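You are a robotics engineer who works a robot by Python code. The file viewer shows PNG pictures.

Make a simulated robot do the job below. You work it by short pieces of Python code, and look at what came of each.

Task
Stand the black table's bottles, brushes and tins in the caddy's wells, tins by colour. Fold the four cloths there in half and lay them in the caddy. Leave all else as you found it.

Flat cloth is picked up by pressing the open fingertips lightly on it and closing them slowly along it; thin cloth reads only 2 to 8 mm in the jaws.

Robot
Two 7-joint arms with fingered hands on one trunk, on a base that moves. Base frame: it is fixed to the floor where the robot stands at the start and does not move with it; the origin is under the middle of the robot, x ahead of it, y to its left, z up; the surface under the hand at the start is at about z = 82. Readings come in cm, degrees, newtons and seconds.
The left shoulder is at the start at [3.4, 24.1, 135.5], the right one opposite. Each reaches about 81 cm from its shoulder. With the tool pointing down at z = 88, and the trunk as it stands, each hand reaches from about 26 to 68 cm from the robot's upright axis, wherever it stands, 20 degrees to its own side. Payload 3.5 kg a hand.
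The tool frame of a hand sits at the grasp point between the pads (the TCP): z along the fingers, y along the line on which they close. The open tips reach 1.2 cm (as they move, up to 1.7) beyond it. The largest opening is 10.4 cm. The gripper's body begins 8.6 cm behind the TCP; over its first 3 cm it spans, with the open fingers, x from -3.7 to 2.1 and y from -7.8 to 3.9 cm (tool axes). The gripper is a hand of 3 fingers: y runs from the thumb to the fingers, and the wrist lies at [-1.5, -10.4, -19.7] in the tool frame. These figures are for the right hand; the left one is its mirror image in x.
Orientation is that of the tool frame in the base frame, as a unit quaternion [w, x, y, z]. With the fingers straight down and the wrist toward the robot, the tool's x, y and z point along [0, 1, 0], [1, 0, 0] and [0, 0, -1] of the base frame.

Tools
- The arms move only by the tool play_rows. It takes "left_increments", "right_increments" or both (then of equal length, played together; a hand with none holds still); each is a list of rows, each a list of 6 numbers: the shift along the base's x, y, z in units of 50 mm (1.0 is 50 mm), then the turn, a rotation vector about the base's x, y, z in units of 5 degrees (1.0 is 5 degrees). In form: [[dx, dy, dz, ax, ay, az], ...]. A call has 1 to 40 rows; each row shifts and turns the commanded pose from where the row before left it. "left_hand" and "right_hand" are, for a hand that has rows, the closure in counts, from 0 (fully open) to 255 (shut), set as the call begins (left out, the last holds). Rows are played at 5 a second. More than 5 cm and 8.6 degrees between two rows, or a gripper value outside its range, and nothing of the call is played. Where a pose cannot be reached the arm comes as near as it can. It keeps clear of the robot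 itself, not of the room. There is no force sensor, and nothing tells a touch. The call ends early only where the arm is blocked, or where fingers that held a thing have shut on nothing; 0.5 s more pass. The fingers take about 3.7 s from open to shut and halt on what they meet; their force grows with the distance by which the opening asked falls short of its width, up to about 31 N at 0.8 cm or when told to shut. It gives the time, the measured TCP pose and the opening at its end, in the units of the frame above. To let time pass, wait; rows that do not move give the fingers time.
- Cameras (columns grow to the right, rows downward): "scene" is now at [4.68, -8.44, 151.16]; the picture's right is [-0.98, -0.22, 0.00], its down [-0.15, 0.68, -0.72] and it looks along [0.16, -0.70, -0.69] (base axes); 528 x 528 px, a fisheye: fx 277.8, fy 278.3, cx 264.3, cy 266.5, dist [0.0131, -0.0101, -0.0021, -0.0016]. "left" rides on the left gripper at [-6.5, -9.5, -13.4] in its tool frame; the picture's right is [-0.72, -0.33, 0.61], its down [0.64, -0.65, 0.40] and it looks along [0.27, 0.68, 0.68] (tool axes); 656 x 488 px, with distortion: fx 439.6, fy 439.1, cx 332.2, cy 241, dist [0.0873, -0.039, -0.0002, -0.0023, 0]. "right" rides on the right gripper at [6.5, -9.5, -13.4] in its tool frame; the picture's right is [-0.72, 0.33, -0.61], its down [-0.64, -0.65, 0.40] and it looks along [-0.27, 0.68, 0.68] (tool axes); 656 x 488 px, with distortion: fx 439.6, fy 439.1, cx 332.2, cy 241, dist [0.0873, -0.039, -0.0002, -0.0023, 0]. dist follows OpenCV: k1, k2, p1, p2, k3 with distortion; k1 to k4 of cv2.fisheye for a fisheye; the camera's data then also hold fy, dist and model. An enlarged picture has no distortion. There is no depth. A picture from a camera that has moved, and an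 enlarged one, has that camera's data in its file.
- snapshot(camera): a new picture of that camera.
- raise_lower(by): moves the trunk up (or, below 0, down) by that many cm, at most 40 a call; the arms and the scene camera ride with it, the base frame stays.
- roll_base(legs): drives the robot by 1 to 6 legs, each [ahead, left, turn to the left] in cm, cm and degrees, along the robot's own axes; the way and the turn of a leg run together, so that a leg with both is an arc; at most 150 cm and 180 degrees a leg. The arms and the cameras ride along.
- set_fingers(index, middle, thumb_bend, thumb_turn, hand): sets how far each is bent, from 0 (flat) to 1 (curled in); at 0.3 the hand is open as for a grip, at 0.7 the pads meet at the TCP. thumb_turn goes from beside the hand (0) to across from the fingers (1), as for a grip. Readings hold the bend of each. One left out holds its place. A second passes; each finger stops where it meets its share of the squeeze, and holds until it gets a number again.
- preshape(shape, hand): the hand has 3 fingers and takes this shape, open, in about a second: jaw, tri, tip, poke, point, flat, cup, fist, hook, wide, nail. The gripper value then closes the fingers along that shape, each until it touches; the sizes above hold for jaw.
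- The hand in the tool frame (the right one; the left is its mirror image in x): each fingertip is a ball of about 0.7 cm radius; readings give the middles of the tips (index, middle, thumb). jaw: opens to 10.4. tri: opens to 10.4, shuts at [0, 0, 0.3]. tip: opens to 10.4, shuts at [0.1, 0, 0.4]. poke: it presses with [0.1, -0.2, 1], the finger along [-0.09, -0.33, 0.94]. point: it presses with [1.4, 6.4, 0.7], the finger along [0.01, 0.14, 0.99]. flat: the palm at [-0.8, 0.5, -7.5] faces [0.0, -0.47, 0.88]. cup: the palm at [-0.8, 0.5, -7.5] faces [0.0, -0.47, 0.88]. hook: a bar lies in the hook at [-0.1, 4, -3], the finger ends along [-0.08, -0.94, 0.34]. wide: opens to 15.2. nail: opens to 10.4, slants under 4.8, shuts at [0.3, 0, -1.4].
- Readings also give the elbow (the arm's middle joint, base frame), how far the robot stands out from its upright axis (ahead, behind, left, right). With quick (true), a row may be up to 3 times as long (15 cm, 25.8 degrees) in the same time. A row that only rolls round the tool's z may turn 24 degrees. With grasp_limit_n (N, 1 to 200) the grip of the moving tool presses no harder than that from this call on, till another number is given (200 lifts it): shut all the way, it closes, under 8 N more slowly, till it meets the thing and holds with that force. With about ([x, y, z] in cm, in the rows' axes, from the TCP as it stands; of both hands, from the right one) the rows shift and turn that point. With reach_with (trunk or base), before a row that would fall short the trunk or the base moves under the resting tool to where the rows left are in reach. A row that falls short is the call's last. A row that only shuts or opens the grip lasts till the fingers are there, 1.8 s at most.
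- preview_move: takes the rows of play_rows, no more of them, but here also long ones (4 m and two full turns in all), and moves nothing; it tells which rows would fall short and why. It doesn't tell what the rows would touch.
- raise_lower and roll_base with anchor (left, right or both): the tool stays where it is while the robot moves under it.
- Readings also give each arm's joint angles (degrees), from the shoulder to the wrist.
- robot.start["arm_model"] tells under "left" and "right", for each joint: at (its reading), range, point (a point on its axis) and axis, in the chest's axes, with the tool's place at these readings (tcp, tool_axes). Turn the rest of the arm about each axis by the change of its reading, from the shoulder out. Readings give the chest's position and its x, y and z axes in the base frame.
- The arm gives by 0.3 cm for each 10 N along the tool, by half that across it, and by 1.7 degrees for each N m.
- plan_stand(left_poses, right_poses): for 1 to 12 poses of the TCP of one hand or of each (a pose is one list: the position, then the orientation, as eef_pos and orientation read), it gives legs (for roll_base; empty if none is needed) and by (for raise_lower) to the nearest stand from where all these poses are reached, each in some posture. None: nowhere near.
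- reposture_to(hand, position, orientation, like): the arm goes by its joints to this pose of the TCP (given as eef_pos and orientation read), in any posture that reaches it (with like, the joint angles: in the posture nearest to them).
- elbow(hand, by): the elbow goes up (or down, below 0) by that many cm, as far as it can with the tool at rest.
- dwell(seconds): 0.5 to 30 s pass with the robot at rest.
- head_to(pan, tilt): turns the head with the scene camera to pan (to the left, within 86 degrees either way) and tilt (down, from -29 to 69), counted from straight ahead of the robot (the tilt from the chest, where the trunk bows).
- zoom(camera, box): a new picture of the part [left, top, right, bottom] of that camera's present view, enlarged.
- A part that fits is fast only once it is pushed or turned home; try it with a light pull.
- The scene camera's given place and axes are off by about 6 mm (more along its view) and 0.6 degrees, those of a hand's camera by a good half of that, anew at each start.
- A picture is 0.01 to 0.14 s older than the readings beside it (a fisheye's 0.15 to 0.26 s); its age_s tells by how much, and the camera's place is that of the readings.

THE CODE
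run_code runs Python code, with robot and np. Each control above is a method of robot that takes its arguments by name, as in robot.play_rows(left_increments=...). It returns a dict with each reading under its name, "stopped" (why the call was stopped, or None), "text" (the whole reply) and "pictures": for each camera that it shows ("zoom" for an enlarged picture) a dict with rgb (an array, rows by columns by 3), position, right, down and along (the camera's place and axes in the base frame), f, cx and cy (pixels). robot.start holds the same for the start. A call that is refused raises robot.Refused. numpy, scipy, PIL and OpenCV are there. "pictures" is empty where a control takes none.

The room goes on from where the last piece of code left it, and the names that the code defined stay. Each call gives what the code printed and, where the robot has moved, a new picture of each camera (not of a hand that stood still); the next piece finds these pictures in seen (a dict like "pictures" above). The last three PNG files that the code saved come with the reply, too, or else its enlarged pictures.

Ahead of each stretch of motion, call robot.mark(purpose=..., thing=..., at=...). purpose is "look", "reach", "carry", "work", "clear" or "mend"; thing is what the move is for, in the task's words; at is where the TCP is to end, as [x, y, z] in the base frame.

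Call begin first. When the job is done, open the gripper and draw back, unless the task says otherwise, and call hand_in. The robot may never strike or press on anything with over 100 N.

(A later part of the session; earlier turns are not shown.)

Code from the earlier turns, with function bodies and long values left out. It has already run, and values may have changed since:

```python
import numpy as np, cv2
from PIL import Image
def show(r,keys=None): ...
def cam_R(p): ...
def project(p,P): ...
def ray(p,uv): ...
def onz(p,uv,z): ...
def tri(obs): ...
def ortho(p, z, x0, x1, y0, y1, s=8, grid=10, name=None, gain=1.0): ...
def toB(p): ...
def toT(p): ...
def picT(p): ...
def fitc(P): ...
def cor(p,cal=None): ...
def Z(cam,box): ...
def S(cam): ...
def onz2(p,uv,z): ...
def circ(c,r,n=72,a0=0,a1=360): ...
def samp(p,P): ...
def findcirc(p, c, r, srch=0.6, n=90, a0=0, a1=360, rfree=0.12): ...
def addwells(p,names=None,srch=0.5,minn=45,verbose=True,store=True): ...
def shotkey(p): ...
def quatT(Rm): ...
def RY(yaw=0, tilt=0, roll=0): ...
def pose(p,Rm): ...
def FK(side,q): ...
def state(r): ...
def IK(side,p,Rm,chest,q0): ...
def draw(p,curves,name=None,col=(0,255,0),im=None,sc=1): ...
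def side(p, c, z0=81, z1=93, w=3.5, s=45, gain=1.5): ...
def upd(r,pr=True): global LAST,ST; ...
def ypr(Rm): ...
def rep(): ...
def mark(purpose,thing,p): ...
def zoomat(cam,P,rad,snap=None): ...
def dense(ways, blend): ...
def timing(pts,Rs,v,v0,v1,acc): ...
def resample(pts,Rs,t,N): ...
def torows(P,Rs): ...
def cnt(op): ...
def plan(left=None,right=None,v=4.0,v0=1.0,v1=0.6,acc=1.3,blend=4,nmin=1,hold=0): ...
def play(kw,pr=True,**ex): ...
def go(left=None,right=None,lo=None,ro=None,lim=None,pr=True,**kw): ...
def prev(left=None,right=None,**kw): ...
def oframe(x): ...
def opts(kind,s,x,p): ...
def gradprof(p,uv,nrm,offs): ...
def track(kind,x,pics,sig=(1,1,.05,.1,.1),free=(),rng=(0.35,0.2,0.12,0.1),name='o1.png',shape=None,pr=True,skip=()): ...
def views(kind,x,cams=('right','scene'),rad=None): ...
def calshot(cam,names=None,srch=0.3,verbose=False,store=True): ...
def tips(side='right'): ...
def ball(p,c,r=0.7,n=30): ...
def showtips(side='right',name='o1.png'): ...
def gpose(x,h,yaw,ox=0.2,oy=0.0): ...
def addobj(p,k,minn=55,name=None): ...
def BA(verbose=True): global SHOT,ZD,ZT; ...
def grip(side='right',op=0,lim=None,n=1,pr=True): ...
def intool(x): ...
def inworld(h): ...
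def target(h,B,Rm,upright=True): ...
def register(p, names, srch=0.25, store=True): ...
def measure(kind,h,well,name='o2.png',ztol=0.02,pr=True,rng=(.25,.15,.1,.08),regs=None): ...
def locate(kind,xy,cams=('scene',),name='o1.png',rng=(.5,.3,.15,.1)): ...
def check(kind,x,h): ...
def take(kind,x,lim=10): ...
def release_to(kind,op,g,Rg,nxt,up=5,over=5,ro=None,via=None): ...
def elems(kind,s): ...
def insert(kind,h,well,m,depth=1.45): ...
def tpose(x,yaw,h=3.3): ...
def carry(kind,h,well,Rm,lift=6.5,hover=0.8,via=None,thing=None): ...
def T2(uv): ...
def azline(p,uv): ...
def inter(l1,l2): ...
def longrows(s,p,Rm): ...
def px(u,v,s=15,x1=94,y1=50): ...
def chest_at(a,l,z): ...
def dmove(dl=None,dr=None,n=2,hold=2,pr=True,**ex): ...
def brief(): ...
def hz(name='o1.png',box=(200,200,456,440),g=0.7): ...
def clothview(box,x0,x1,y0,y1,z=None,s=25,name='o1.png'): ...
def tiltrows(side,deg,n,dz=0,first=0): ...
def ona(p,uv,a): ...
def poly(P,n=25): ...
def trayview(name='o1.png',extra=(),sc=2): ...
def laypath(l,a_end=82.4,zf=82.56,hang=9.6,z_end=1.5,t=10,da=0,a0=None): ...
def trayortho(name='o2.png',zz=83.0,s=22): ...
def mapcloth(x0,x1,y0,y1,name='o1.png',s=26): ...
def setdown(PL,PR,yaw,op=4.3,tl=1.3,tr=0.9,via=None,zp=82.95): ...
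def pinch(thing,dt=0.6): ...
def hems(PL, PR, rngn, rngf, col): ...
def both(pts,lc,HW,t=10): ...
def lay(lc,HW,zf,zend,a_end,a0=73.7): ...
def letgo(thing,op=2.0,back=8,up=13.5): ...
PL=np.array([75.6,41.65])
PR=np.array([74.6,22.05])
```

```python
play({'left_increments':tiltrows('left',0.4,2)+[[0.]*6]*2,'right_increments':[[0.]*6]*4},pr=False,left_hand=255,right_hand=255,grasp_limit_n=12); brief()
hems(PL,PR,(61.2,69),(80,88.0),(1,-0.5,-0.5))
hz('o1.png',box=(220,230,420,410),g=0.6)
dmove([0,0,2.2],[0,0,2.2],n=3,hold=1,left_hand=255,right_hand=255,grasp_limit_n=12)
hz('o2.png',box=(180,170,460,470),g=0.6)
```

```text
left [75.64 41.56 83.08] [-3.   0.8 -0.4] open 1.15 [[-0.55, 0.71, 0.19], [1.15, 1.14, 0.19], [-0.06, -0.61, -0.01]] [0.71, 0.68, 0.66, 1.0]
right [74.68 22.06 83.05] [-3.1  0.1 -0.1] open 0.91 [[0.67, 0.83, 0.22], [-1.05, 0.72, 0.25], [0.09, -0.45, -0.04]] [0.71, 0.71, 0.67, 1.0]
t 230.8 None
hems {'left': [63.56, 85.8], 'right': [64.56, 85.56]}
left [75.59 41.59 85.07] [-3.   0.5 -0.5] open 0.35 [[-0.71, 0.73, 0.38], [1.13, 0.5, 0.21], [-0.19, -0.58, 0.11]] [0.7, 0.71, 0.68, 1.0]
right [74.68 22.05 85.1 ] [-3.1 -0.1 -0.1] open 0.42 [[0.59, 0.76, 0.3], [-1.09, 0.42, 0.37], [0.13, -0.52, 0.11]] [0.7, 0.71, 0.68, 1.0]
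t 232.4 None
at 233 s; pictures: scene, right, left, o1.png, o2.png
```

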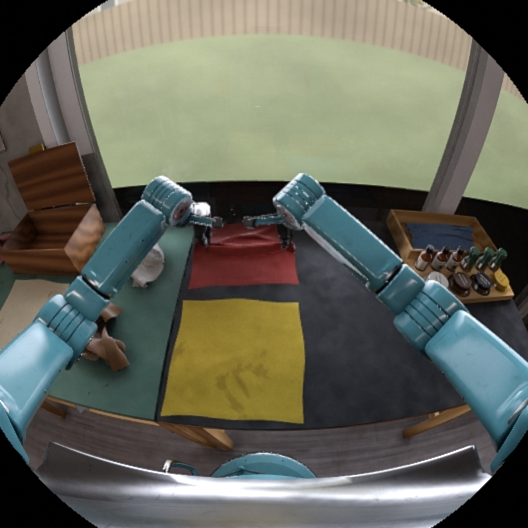

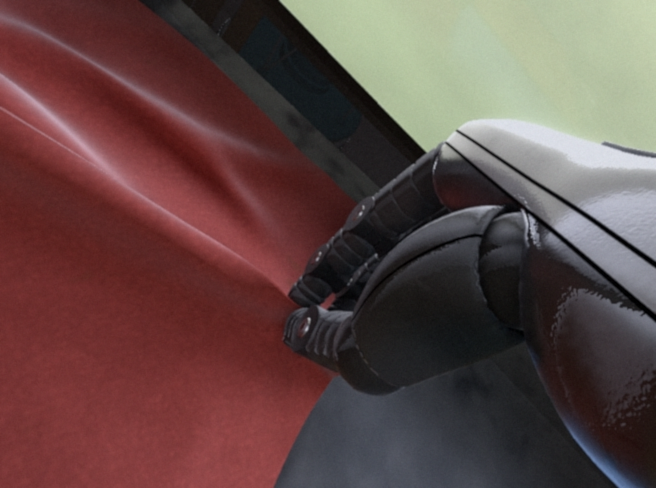

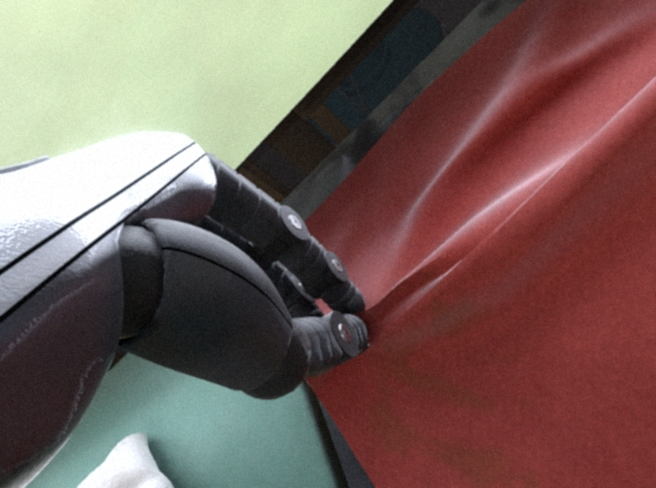

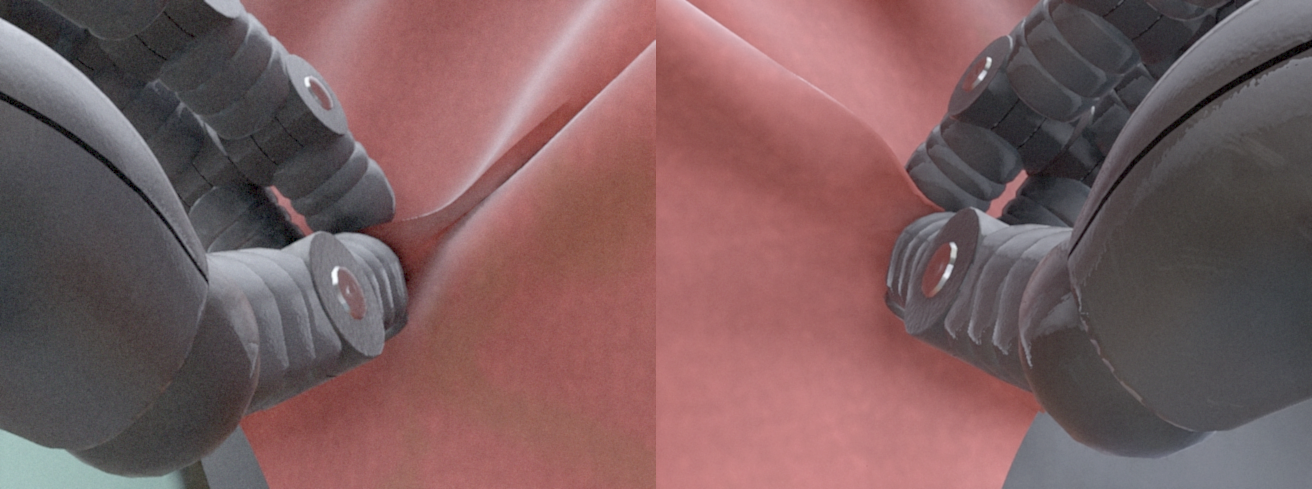

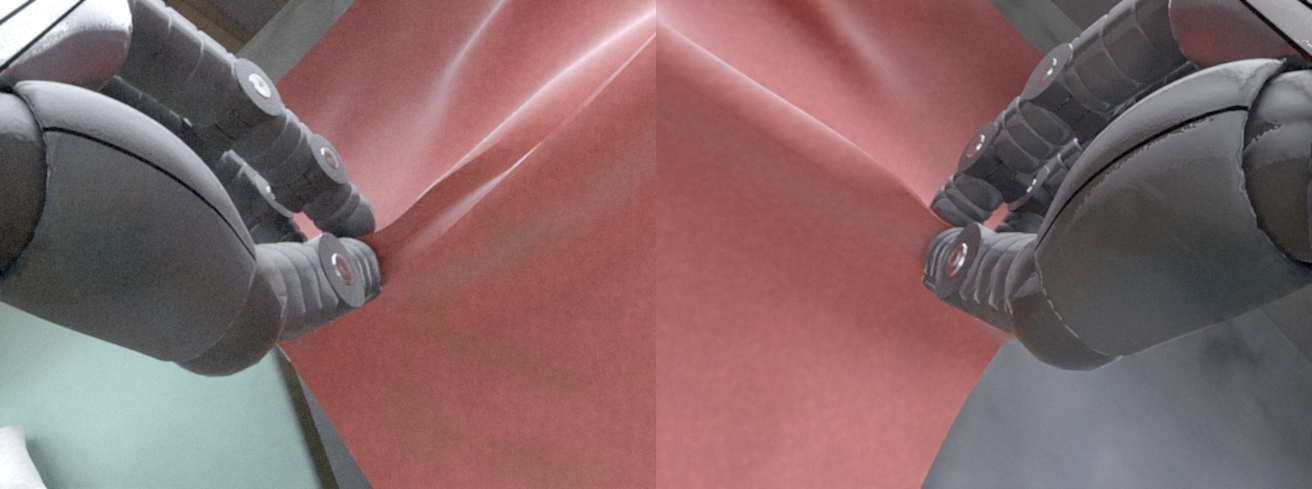

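```python
import inspect
print(brief())
```

```text
left [75.59 41.59 85.07] [-3.   0.5 -0.5] open 0.35 [[-0.71, 0.73, 0.38], [1.13, 0.5, 0.21], [-0.19, -0.58, 0.11]] [0.7, 0.71, 0.68, 1.0]
right [74.68 22.05 85.1 ] [-3.1 -0.1 -0.1] open 0.42 [[0.59, 0.76, 0.3], [-1.09, 0.42, 0.37], [0.13, -0.52, 0.11]] [0.7, 0.71, 0.68, 1.0]
t 232.4 None
None
at 233 s; pictures: none, as the robot has not moved
```

```python
hz('o3.png',box=(60,60,600,480),g=0.7)
sn=S('scene'); Image.fromarray(sn['rgb']).resize((1056,1056)).save('o1.png')
rep()
pl,pr_=ST['left'][0],ST['right'][0]
HW=9.8; lc=27.7; yaw=-3
L=[(pl+[0,0,8],RY(yaw,3)),([74.6,lc+HW,103.5],RY(-0.7,10))]; Rr=[(pr_+[0,0,8],RY(yaw,3)),([74.35,lc-HW,103.5],RY(-0.7,10))]
kw=plan(L,Rr,v=2,hold=1); print(robot.preview_move(**kw)['text'])
```

```text
t 232.4 stopped: None
  left [75.59 41.59 85.07] [-3.   0.5 -0.5] open 0.35 elbow [42. 58. 98.] [58.8, 17.0, -41.5, 78.0, 22.7, -75.6, 32.9]
  right [74.68 22.05 85.1 ] [-3.1 -0.1 -0.1] open 0.42 elbow [ 44.   3. 100.] [64.1, 5.0, -50.9, 70.3, 15.9, -79.7, 47.8]
  chest [ 16.15  27.49 116.2 ] pitch 9.5 base [10.3 27.2] -20.8 out [70.0, 24.0, 39.0, 32.0]
every row is in reach
left fingertips at the last pose, as now bent (base frame): [[47.8, -69.0, 103.2], [48.2, -67.2, 103.4], [46.7, -68.1, 103.3]]
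right fingertips at the last pose, as now bent (base frame): [[41.1, -86.1, 103.3], [40.2, -87.5, 103.3], [39.8, -86.1, 103.3]]
at 233 s; pictures: scene, o3.png, o1.png
```

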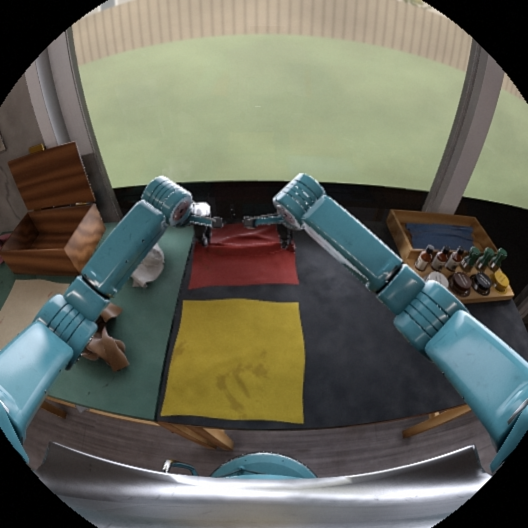

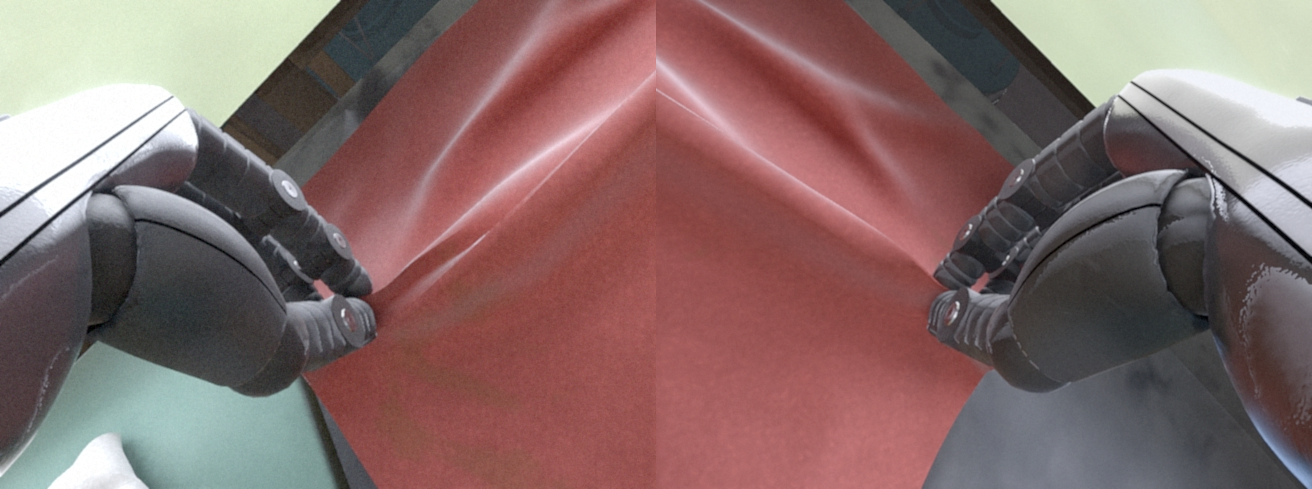

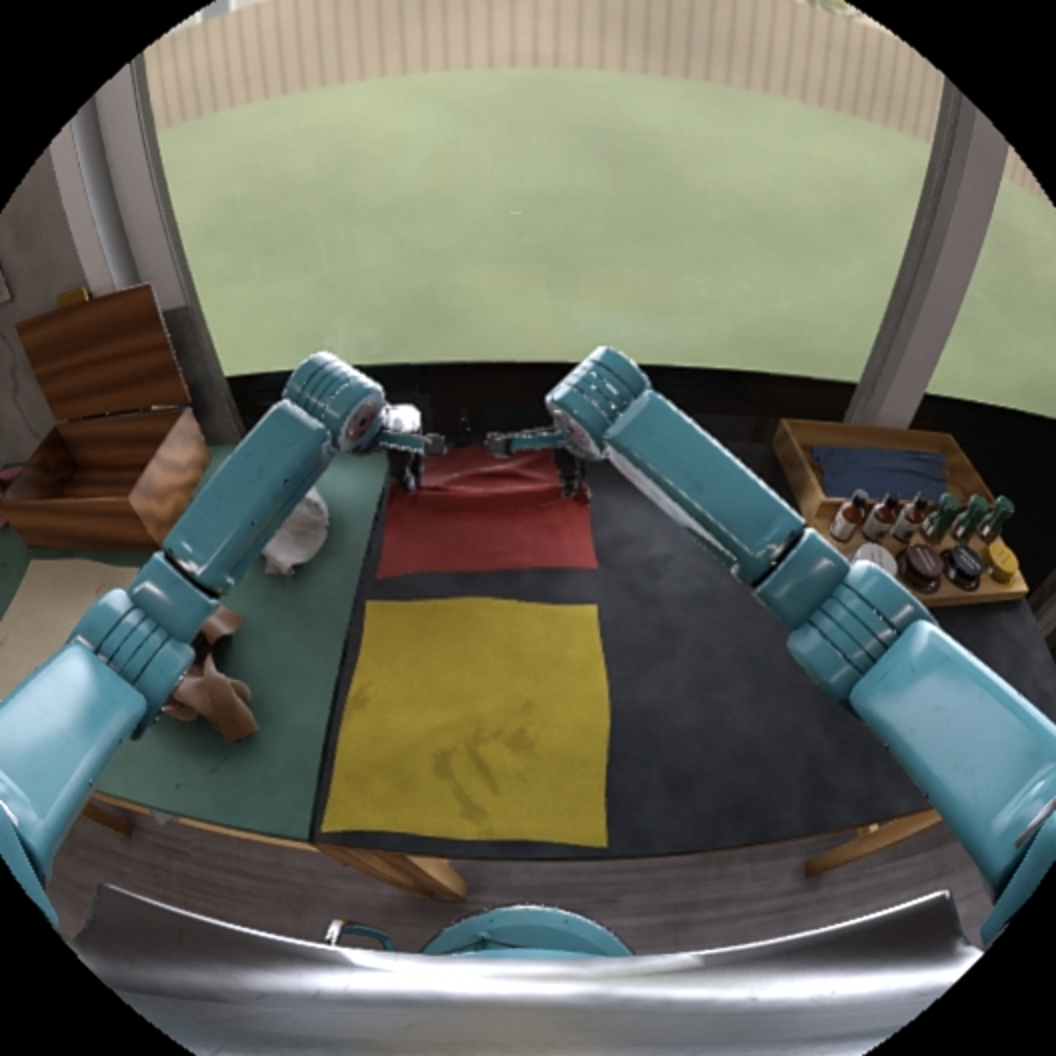

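```python
L=[(pl+[0,0,11],RY(yaw,4)),([74.6,lc+HW,103.5],RY(-0.7,10))]; Rr=[(pr_+[0,0,11],RY(yaw,4)),([74.35,lc-HW,103.5],RY(-0.7,10))]
kw=plan(L,Rr,v=2,blend=3,hold=2)
mark('work','red cloth',[74.35,lc-HW,103.5])
play(kw,left_hand=255,right_hand=255); brief()
sn=S('scene'); z=cor(zoomat('scene',[[74,lc+16,104],[74,lc-16,104],[74,lc+16,88],[74,lc-16,88]],1,sn))
Image.fromarray((255*(z['rgb']/255.)**0.7).astype(np.uint8)).save('o1.png')
hz('o3.png',box=(0,0,656,488),g=0.7)
```

```text
t 235.4 stopped: None
  left [ 74.54  37.51 103.49] [-0.8  9.9  0.2] open 0.35 elbow [ 46.  56. 105.] [73.5, 13.2, -40.5, 91.3, 21.1, -95.9, 39.5]
  right [ 74.31  17.93 103.53] [-0.7 10.   0.4] open 0.1 elbow [ 46.  -2. 106.] [76.9, 14.5, -46.4, 90.6, 24.7, -94.5, 45.3]
  chest [ 16.12  27.49 116.24] pitch 9.5 base [10.3 27.2] -20.8 out [68.0, 24.0, 36.0, 37.0]
left [ 74.54  37.51 103.49] [-0.8  9.9  0.2] open 0.35 [[-0.71, 0.73, 0.38], [1.13, 0.5, 0.21], [-0.19, -0.58, 0.11]] [0.7, 0.71, 0.68, 1.0]
right [ 74.31  17.93 103.53] [-0.7 10.   0.4] open 0.1 [[0.61, 0.7, 0.43], [-1.07, 0.4, 0.25], [0.05, -0.6, 0.22]] [0.7, 0.71, 0.69, 1.0]
t 235.4 None
at 236 s; pictures: scene, right, left, o1.png, o3.png
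```

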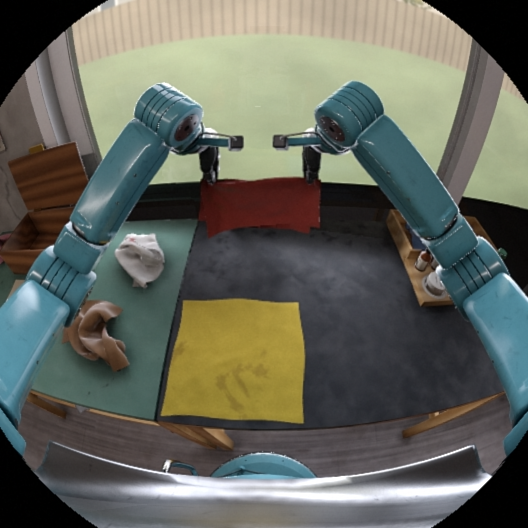

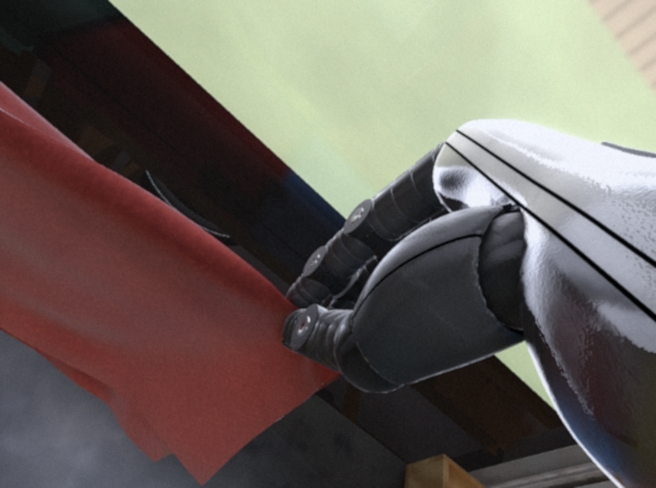

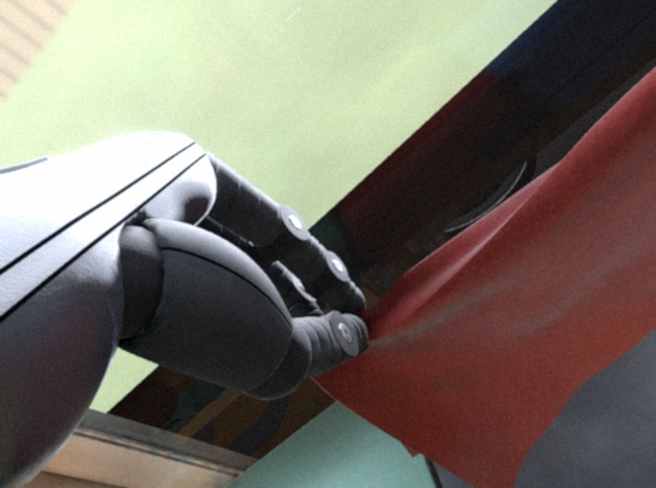

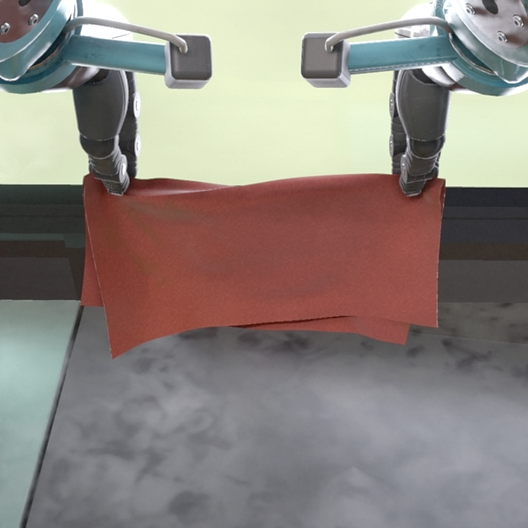

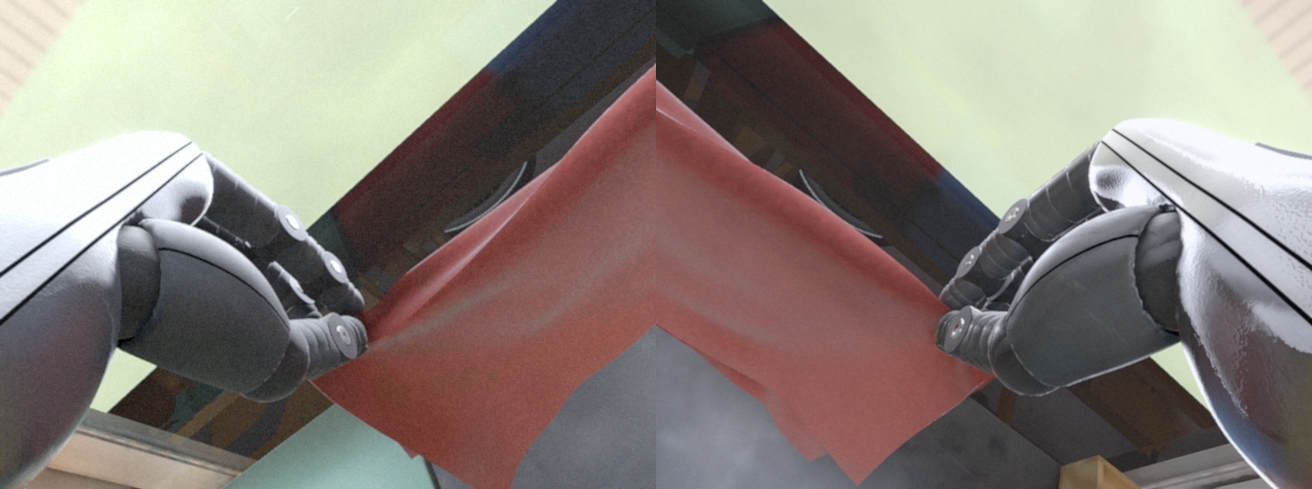

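```python
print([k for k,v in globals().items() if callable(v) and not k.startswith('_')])
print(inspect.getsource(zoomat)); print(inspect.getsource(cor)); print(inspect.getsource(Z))
zs=z
snl=S('left'); snr=S('right')
zl=cor(zoomat('left',[[74,lc+14,95],[74,lc+8,88],[78,lc+14,90],[72,lc+14,90],[76,lc+14,93]],1,snl))
Image.fromarray((255*(zl['rgb']/255.)**0.6).astype(np.uint8)).save('o2.png')
Image.fromarray((255*(zs['rgb']/255.)**0.6).astype(np.uint8)).resize((1056,1056),Image.BICUBIC).save('o1.png')
```

```text
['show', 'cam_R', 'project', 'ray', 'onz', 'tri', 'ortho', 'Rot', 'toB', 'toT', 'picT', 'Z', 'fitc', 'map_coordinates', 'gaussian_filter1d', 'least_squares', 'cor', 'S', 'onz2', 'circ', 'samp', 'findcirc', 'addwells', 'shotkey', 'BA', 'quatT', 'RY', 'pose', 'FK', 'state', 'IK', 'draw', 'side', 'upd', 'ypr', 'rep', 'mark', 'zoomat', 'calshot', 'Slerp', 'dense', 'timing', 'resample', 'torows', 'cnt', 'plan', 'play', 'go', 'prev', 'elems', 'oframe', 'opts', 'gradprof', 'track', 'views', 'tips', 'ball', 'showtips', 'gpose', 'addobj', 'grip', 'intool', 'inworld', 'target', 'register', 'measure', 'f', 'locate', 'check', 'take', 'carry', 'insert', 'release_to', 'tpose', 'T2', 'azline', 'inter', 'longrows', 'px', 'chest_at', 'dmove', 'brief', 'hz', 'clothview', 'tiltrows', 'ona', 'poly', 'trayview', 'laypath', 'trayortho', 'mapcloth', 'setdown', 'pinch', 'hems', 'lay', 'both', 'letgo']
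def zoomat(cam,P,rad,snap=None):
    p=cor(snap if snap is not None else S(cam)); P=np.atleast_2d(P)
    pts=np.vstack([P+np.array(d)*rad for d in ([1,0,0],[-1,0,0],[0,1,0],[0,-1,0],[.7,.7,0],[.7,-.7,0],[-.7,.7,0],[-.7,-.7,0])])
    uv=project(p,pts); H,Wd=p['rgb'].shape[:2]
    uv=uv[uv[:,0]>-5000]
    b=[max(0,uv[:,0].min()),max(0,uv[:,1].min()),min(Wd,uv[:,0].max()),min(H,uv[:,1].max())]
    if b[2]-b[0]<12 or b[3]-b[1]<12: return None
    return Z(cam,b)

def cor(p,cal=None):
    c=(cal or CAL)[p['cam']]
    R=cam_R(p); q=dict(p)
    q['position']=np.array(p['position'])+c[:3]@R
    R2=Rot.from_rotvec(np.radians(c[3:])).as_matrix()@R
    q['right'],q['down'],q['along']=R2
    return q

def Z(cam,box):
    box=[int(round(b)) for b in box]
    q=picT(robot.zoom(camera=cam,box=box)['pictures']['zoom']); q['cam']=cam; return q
at 236 s; pictures: o2.png, o1.png
```

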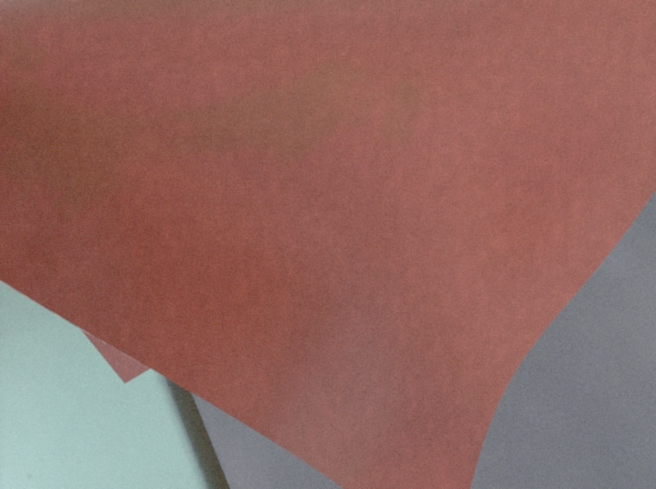

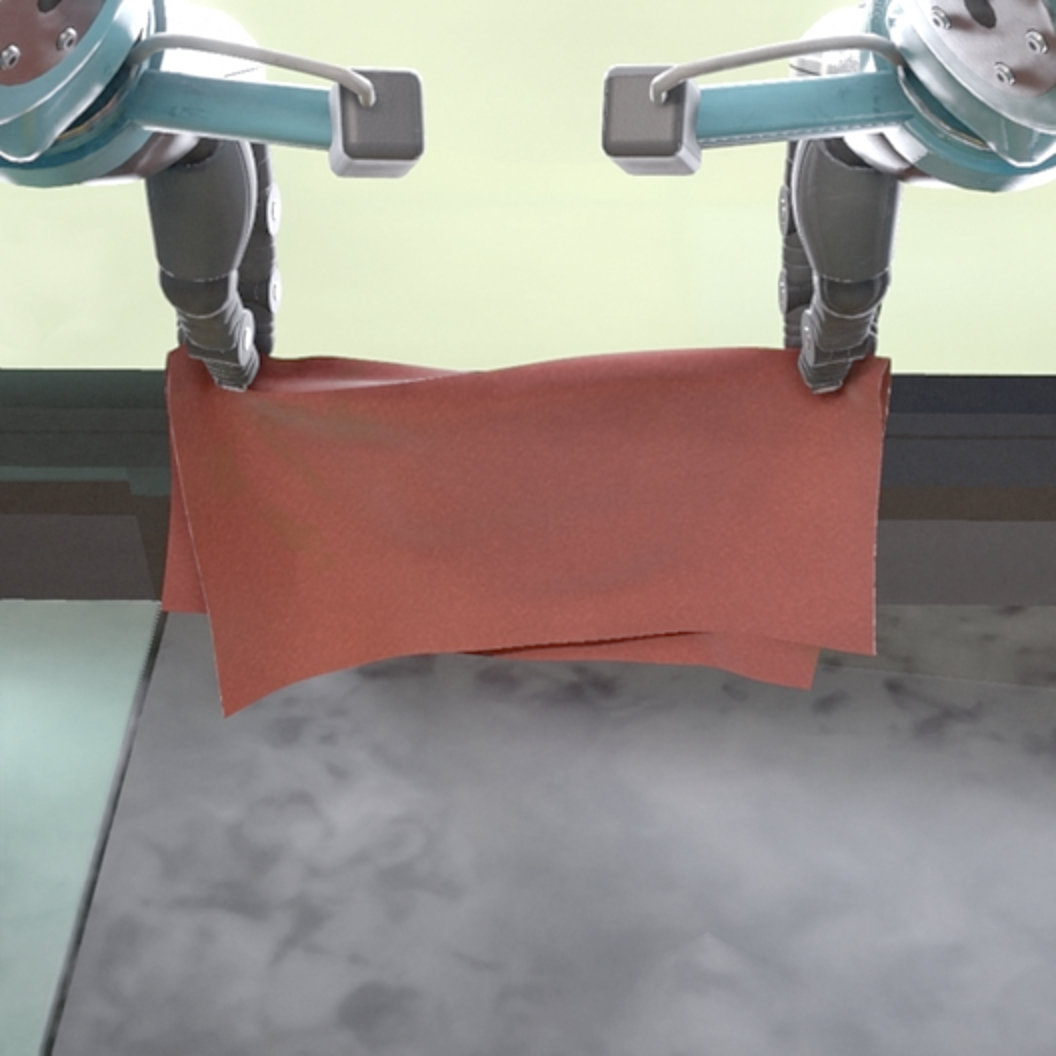

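```python
cl,cr=cor(snl),cor(snr)
def T3(obs):
    return tri(obs)
try:
    print('left far',tri([(zs,(163/2,610/2)),(zl,(125,383))]))
    print('right near',tri([(zs,(876/2,655/2)),(cr,(203,484))]))
    print('right far',tri([(zs,(810/2,689/2)),(cr,(155,462))]))
except Exception as e: print(e)
for a in (70,72,73,74,75,76):
    print(a,[np.round(ona(zs,u,a),1) for u in ((226/2,717/2),(163/2,610/2),(876/2,655/2),(810/2,689/2),(168/2,355/2),(889/2,360/2))])
```

```text
left far (array([74.1 , 41.51, 93.05]), [0.11, 0.11])
right near (array([71.98, 14.93, 92.52]), [0.0, 0.0])
right far (array([72.6 , 17.  , 90.32]), [0.02, 0.02])
70 [array([[70. , 38.8, 91.3]]), array([[70. , 40.2, 96.3]]), array([[70. , 15.5, 94.2]]), array([[70. , 17.6, 92.6]]), array([[ 70. ,  38.3, 105.9]]), array([[ 70. ,  16.9, 105.7]])]
72 [array([[72. , 39.3, 89.5]]), array([[72. , 40.8, 94.7]]), array([[72. , 14.9, 92.5]]), array([[72. , 17.2, 90.8]]), array([[ 72. ,  38.8, 104.7]]), array([[ 72. ,  16.4, 104.5]])]
73 [array([[73. , 39.6, 88.6]]), array([[73. , 41.1, 93.9]]), array([[73. , 14.6, 91.7]]), array([[73. , 16.9, 90. ]]), array([[ 73. ,  39.1, 104.1]]), array([[ 73. ,  16.1, 103.9]])]
74 [array([[74. , 39.8, 87.7]]), array([[74. , 41.4, 93.1]]), array([[74. , 14.4, 90.8]]), array([[74. , 16.7, 89.1]]), array([[ 74. ,  39.4, 103.5]]), array([[ 74. ,  15.9, 103.3]])]
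75 [array([[75. , 40.1, 86.7]]), array([[75. , 41.7, 92.3]]), array([[75. , 14.1, 89.9]]), array([[75. , 16.5, 88.2]]), array([[ 75. ,  39.6, 103. ]]), array([[ 75. ,  15.7, 102.7]])]
76 [array([[76. , 40.4, 85.8]]), array([[76. , 42. , 91.5]]), array([[76. , 13.8, 89.1]]), array([[76. , 16.2, 87.3]]), array([[ 76. ,  39.9, 102.4]]), array([[ 76. ,  15.4, 102.2]])]
at 236 s; pictures: none, as the robot has not moved
```

```python
RL=RY(-0.7,-2.0); RRr=RY(-0.7,5)
L=[([66.3,37.5,98.3],RY(-0.7,8)),([67.6,37.5,95.6],RY(-0.7,7)),([78.3,37.5,84.4],RL)]
Rr=[([67.0,17.95,98.3],RY(-0.7,8)),([68.3,17.95,95.6],RY(-0.7,7)),([79.0,17.95,84.6],RRr)]
kw=plan(L,Rr,v=1.5,v0=.7,v1=.4,blend=1.5,hold=2); t=robot.preview_move(**kw)['text']; print(t)
if 'short' not in t:
    mark('mend','red cloth',[79.0,17.95,84.6])
    play(kw,left_hand=255,right_hand=255); brief()
    mapcloth(60,86,10,46,s=26)
    hz('o3.png',box=(0,0,656,488),g=0.7)
```

```text
every row is in reach
left fingertips at the last pose, as now bent (base frame): [[51.2, -70.3, 84.0], [51.7, -68.6, 84.2], [50.2, -69.4, 84.3]]
right fingertips at the last pose, as now bent (base frame): [[45.4, -87.6, 84.2], [44.5, -89.1, 84.3], [44.1, -87.7, 84.3]]
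t 240.4 stopped: None
  left [78.38 37.47 84.39] [-0.6 -1.8 -0.2] open 0.35 elbow [ 45.  53. 101.] [66.0, 7.1, -44.5, 60.2, 20.9, -72.1, 34.5]
  right [79.03 17.98 84.58] [-0.9  5.1 -0.1] open 0.1 elbow [ 44.   1. 101.] [66.3, 9.3, -52.6, 64.1, 18.4, -67.3, 44.0]
  chest [ 16.12  27.49 116.22] pitch 9.5 base [10.3 27.2] -20.8 out [73.0, 24.0, 34.0, 34.0]
left [78.38 37.47 84.39] [-0.6 -1.8 -0.2] open 0.35 [[-0.71, 0.73, 0.38], [1.13, 0.5, 0.21], [-0.19, -0.58, 0.11]] [0.7, 0.71, 0.68, 1.0]
right [79.03 17.98 84.58] [-0.9  5.1 -0.1] open 0.1 [[0.61, 0.7, 0.43], [-1.07, 0.4, 0.25], [0.05, -0.6, 0.22]] [0.7, 0.71, 0.69, 1.0]
t 240.4 None
at 240 s; pictures: scene, right, left, o1.png, o3.png
```

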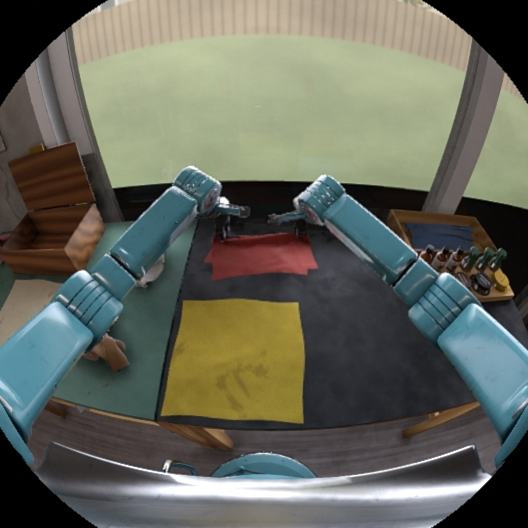

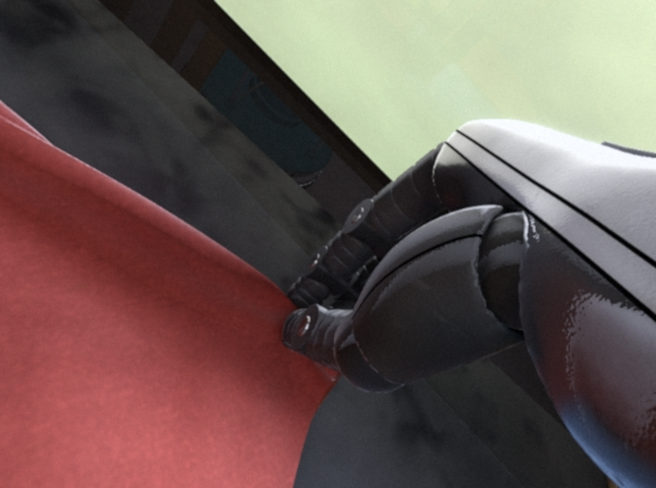

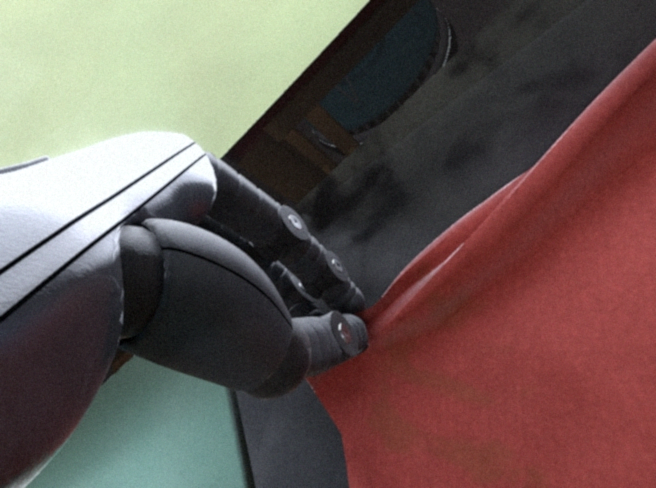

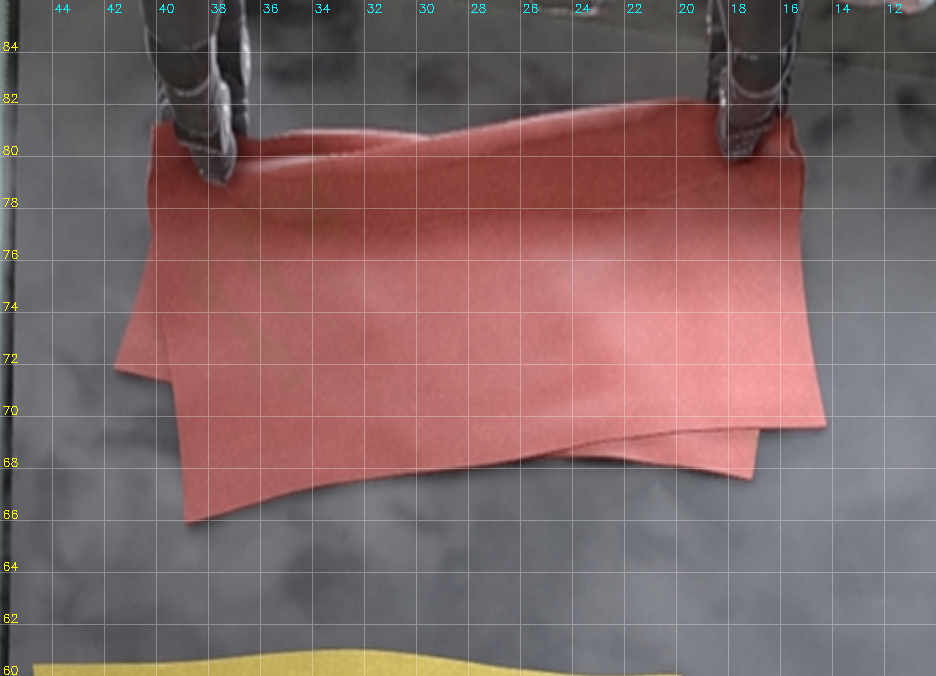

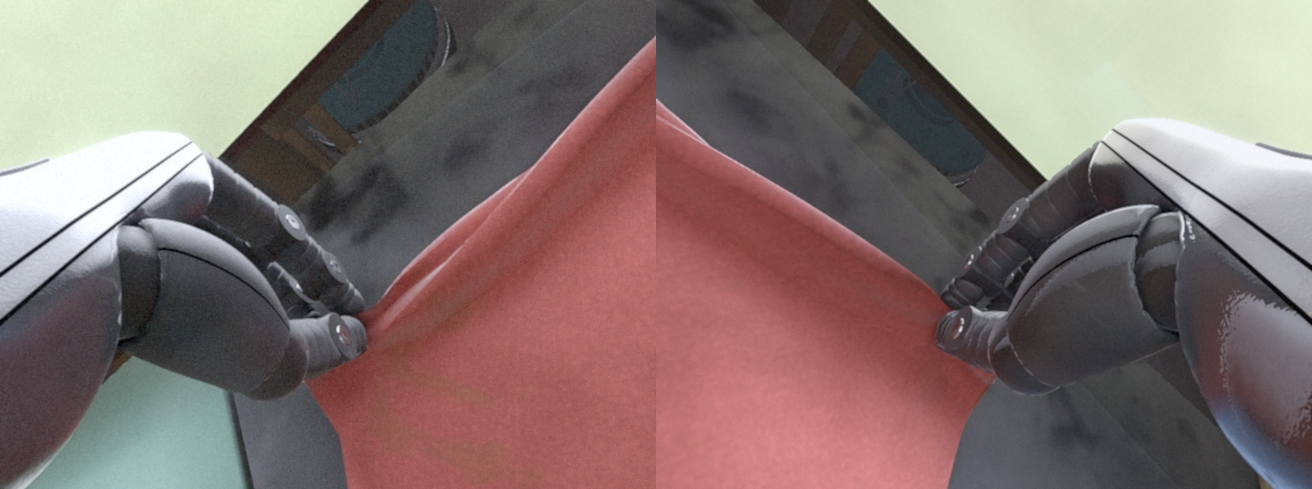

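```python
mark('mend','red cloth',[78.0,37.3,84.6])
go([([78.0,37.3,84.6],RL)],None,lo=6.5,v=.3,v0=.3,v1=.3,nmin=3,hold=10,pr=False); brief()
mapcloth(60,86,10,46,s=26)
hz('o3.png',box=(0,0,656,488),g=0.7)
```

```text
left [77.96 37.31 84.56] [-0.6 -1.8 -0.2] open 6.3 [[-0.61, 3.89, 0.42], [1.12, 3.94, 0.43], [-0.01, -4.06, 0.28]] [0.45, 0.45, 0.47, 1.0]
right [79.01 17.97 84.55] [-0.9  5.1 -0.1] open 0.1 [[0.61, 0.7, 0.43], [-1.07, 0.4, 0.25], [0.05, -0.6, 0.22]] [0.7, 0.71, 0.69, 1.0]
t 243.0 None
at 243 s; pictures: scene, left, o1.png, o3.png
```

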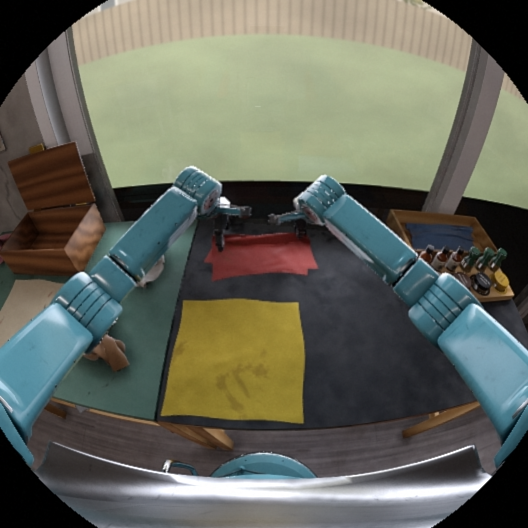

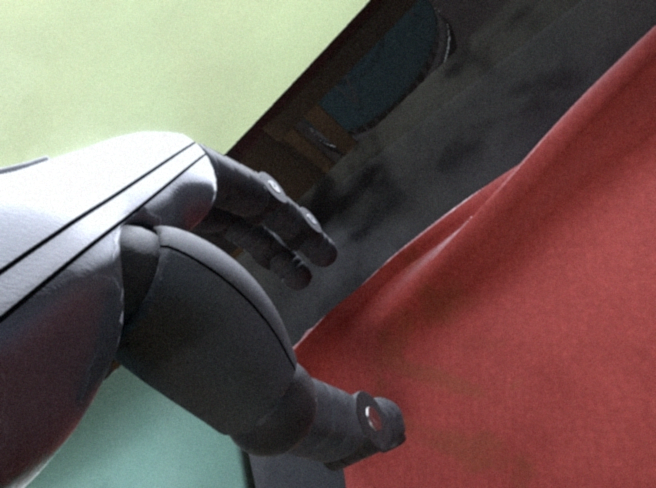

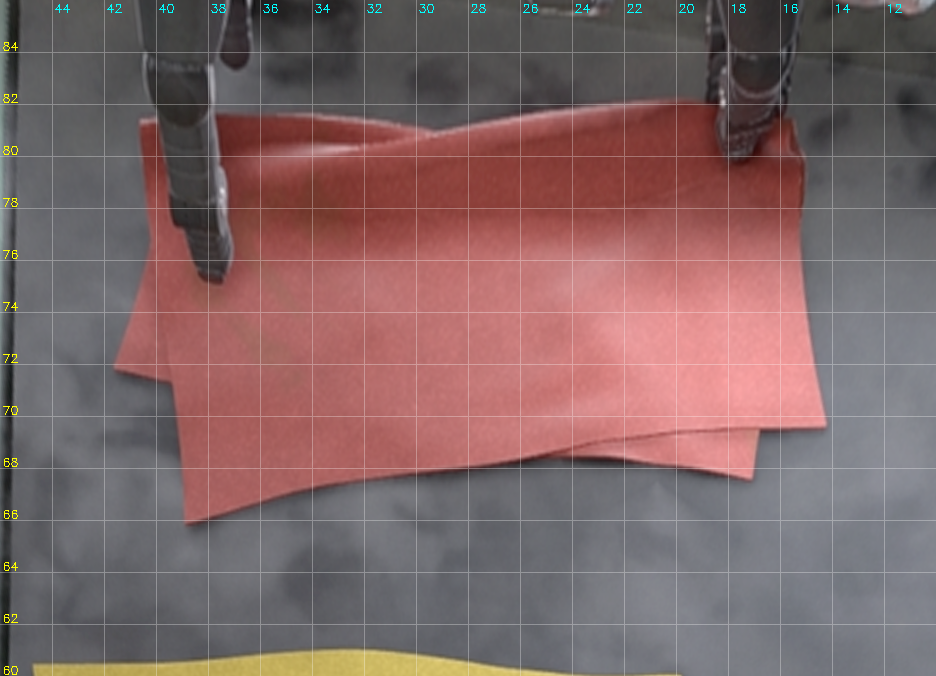

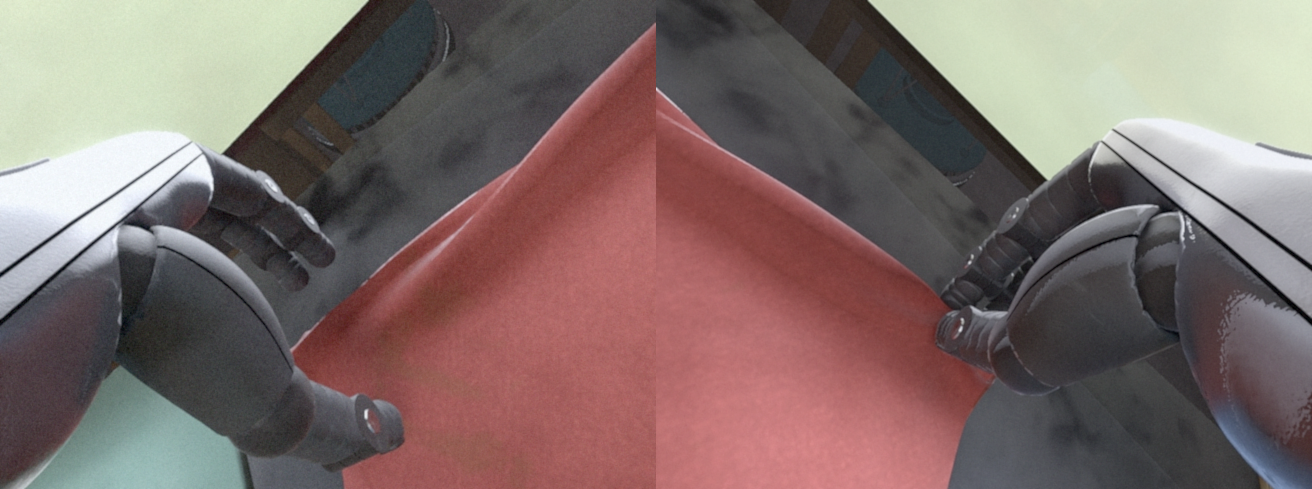

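```python
RL=RY(-0.7,-1.2)
mark('mend','red cloth',[81.0,37.7,83.0])
go([([78.0,37.2,83.0],RL)],None,v=.5,v0=.4,v1=.25,hold=2,pr=False); brief()
dmove([1.15,0.15,0],None,n=4,hold=2,left_hand=cnt(4.1),grasp_limit_n=12)
mapcloth(60,86,10,46,s=26)
hz('o3.png',box=(0,0,656,488),g=0.7)
```

```text
left [78.05 37.2  83.26] [-0.6 -1.   0.3] open 6.33 [[-0.61, 3.89, 0.42], [1.15, 3.88, 0.25], [-0.01, -4.06, 0.28]] [0.45, 0.45, 0.46, 1.0]
right [78.98 17.98 84.57] [-0.9  5.2 -0.1] open 0.1 [[0.61, 0.7, 0.43], [-1.07, 0.4, 0.25], [0.05, -0.6, 0.22]] [0.7, 0.71, 0.69, 1.0]
t 244.7 None
left [79.13 37.28 83.27] [-0.7 -1.3  0.3] open 4.06 [[-0.62, 2.61, 0.41], [1.09, 2.81, 0.43], [0.0, -2.76, 0.31]] [0.56, 0.54, 0.54, 1.0]
right [78.96 17.97 84.6 ] [-0.9  5.2 -0.1] open 0.1 [[0.61, 0.7, 0.43], [-1.07, 0.4, 0.25], [0.05, -0.6, 0.22]] [0.7, 0.71, 0.69, 1.0]
t 246.5 None
at 246 s; pictures: scene, left, o1.png, o3.png
```

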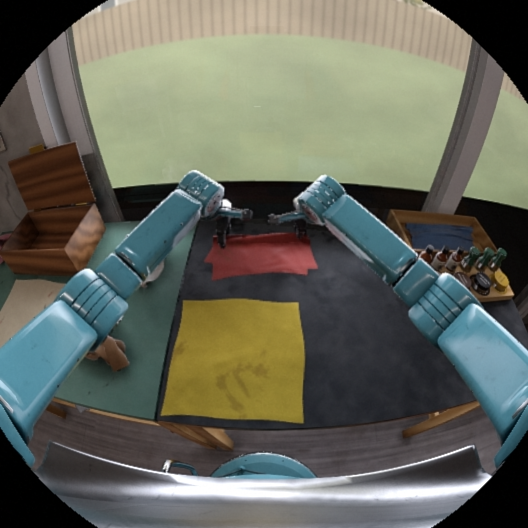

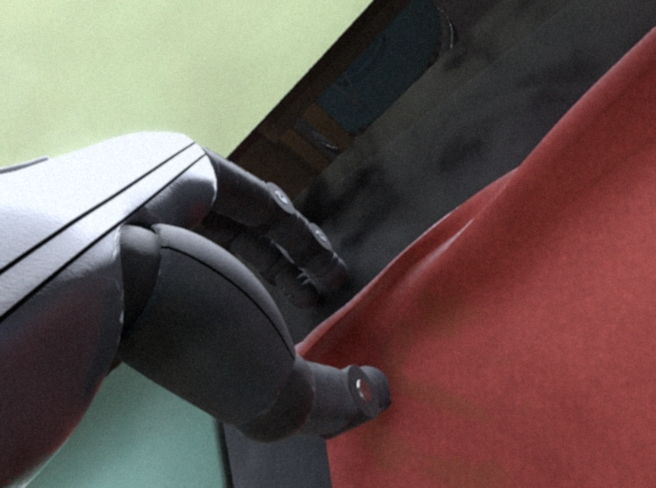

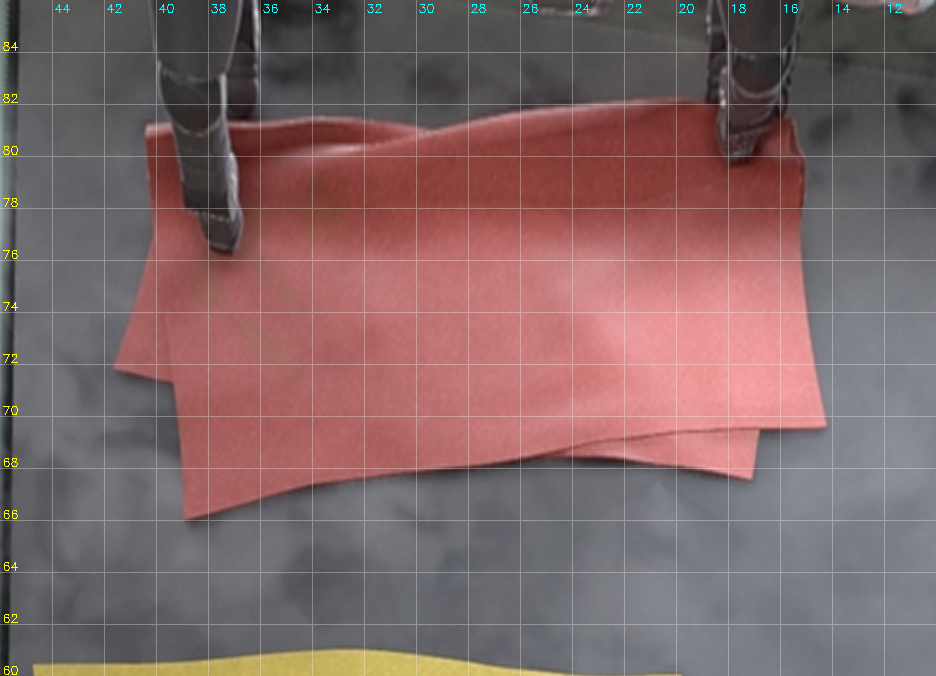

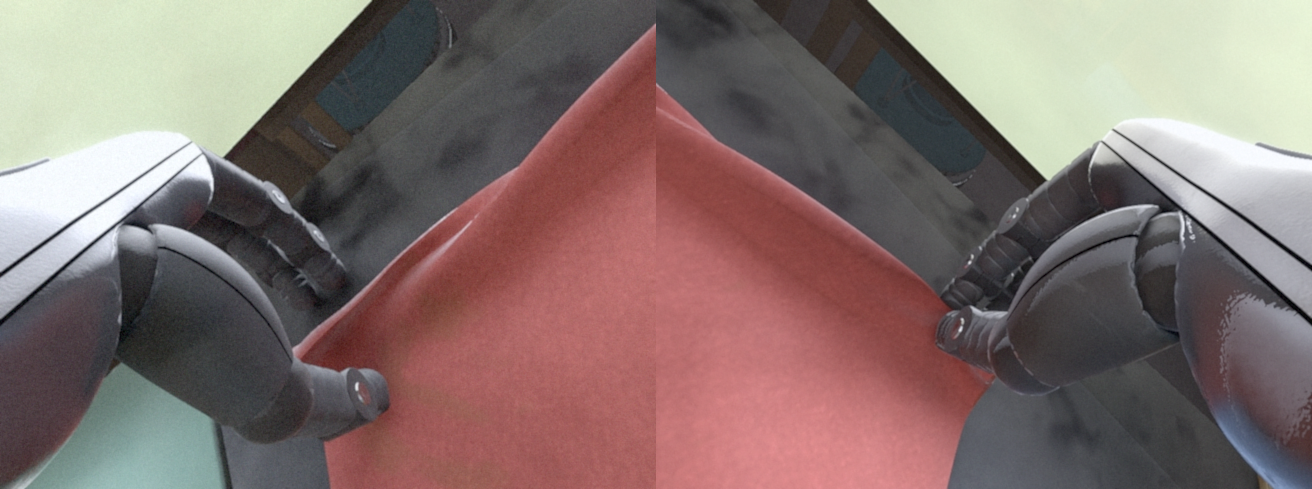

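```python
RL=RY(-0.7,3.5)
mark('mend','red cloth',[81.6,37.7,83.2])
go([[78.7,37.2,84.3],([77.3,37.1,84.3],RL),[77.1,37.1,83.75]],None,lo=6.3,v=.6,v0=.5,v1=.3,blend=.5,hold=1,pr=False); brief()
go([([77.1,37.1,83.15],RL)],None,v=.3,v0=.3,v1=.25,hold=2,pr=False); brief()
dmove([2.0,0.2,0],None,n=6,hold=2)
mapcloth(60,86,10,46,s=26)
hz('o3.png',box=(0,0,656,488),g=0.7)
```

```text
left [77.11 37.11 83.53] [-0.6  3.3 -0.2] open 6.19 [[-0.57, 3.82, 0.45], [1.1, 3.84, 0.39], [-0.02, -3.92, 0.26]] [0.45, 0.46, 0.47, 1.0]
right [79.01 17.97 84.56] [-0.9  5.1 -0.1] open 0.1 [[0.61, 0.7, 0.43], [-1.07, 0.4, 0.25], [0.05, -0.6, 0.22]] [0.7, 0.71, 0.69, 1.0]
t 248.0 None
left [77.14 37.08 83.46] [-0.7  3.1  0.2] open 6.44 [[-0.57, 3.82, 0.45], [1.1, 3.84, 0.39], [-0.02, -3.92, 0.26]] [0.45, 0.46, 0.44, 1.0]
right [78.98 17.97 84.57] [-0.9  5.2 -0.1] open 0.1 [[0.61, 0.7, 0.43], [-1.07, 0.4, 0.25], [0.05, -0.6, 0.22]] [0.7, 0.71, 0.69, 1.0]
t 249.3 None
left [79.07 37.25 83.42] [-0.8  3.2  0.2] open 6.16 [[-0.57, 3.82, 0.45], [1.1, 3.84, 0.39], [0.02, -3.76, 0.35]] [0.45, 0.46, 0.47, 0.99]
right [78.98 17.97 84.59] [-0.9  5.2 -0.1] open 0.1 [[0.61, 0.7, 0.43], [-1.07, 0.4, 0.25], [0.05, -0.6, 0.22]] [0.7, 0.71, 0.69, 1.0]
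t 251.0 None
at 251 s; pictures: scene, left, o1.png, o3.png
```

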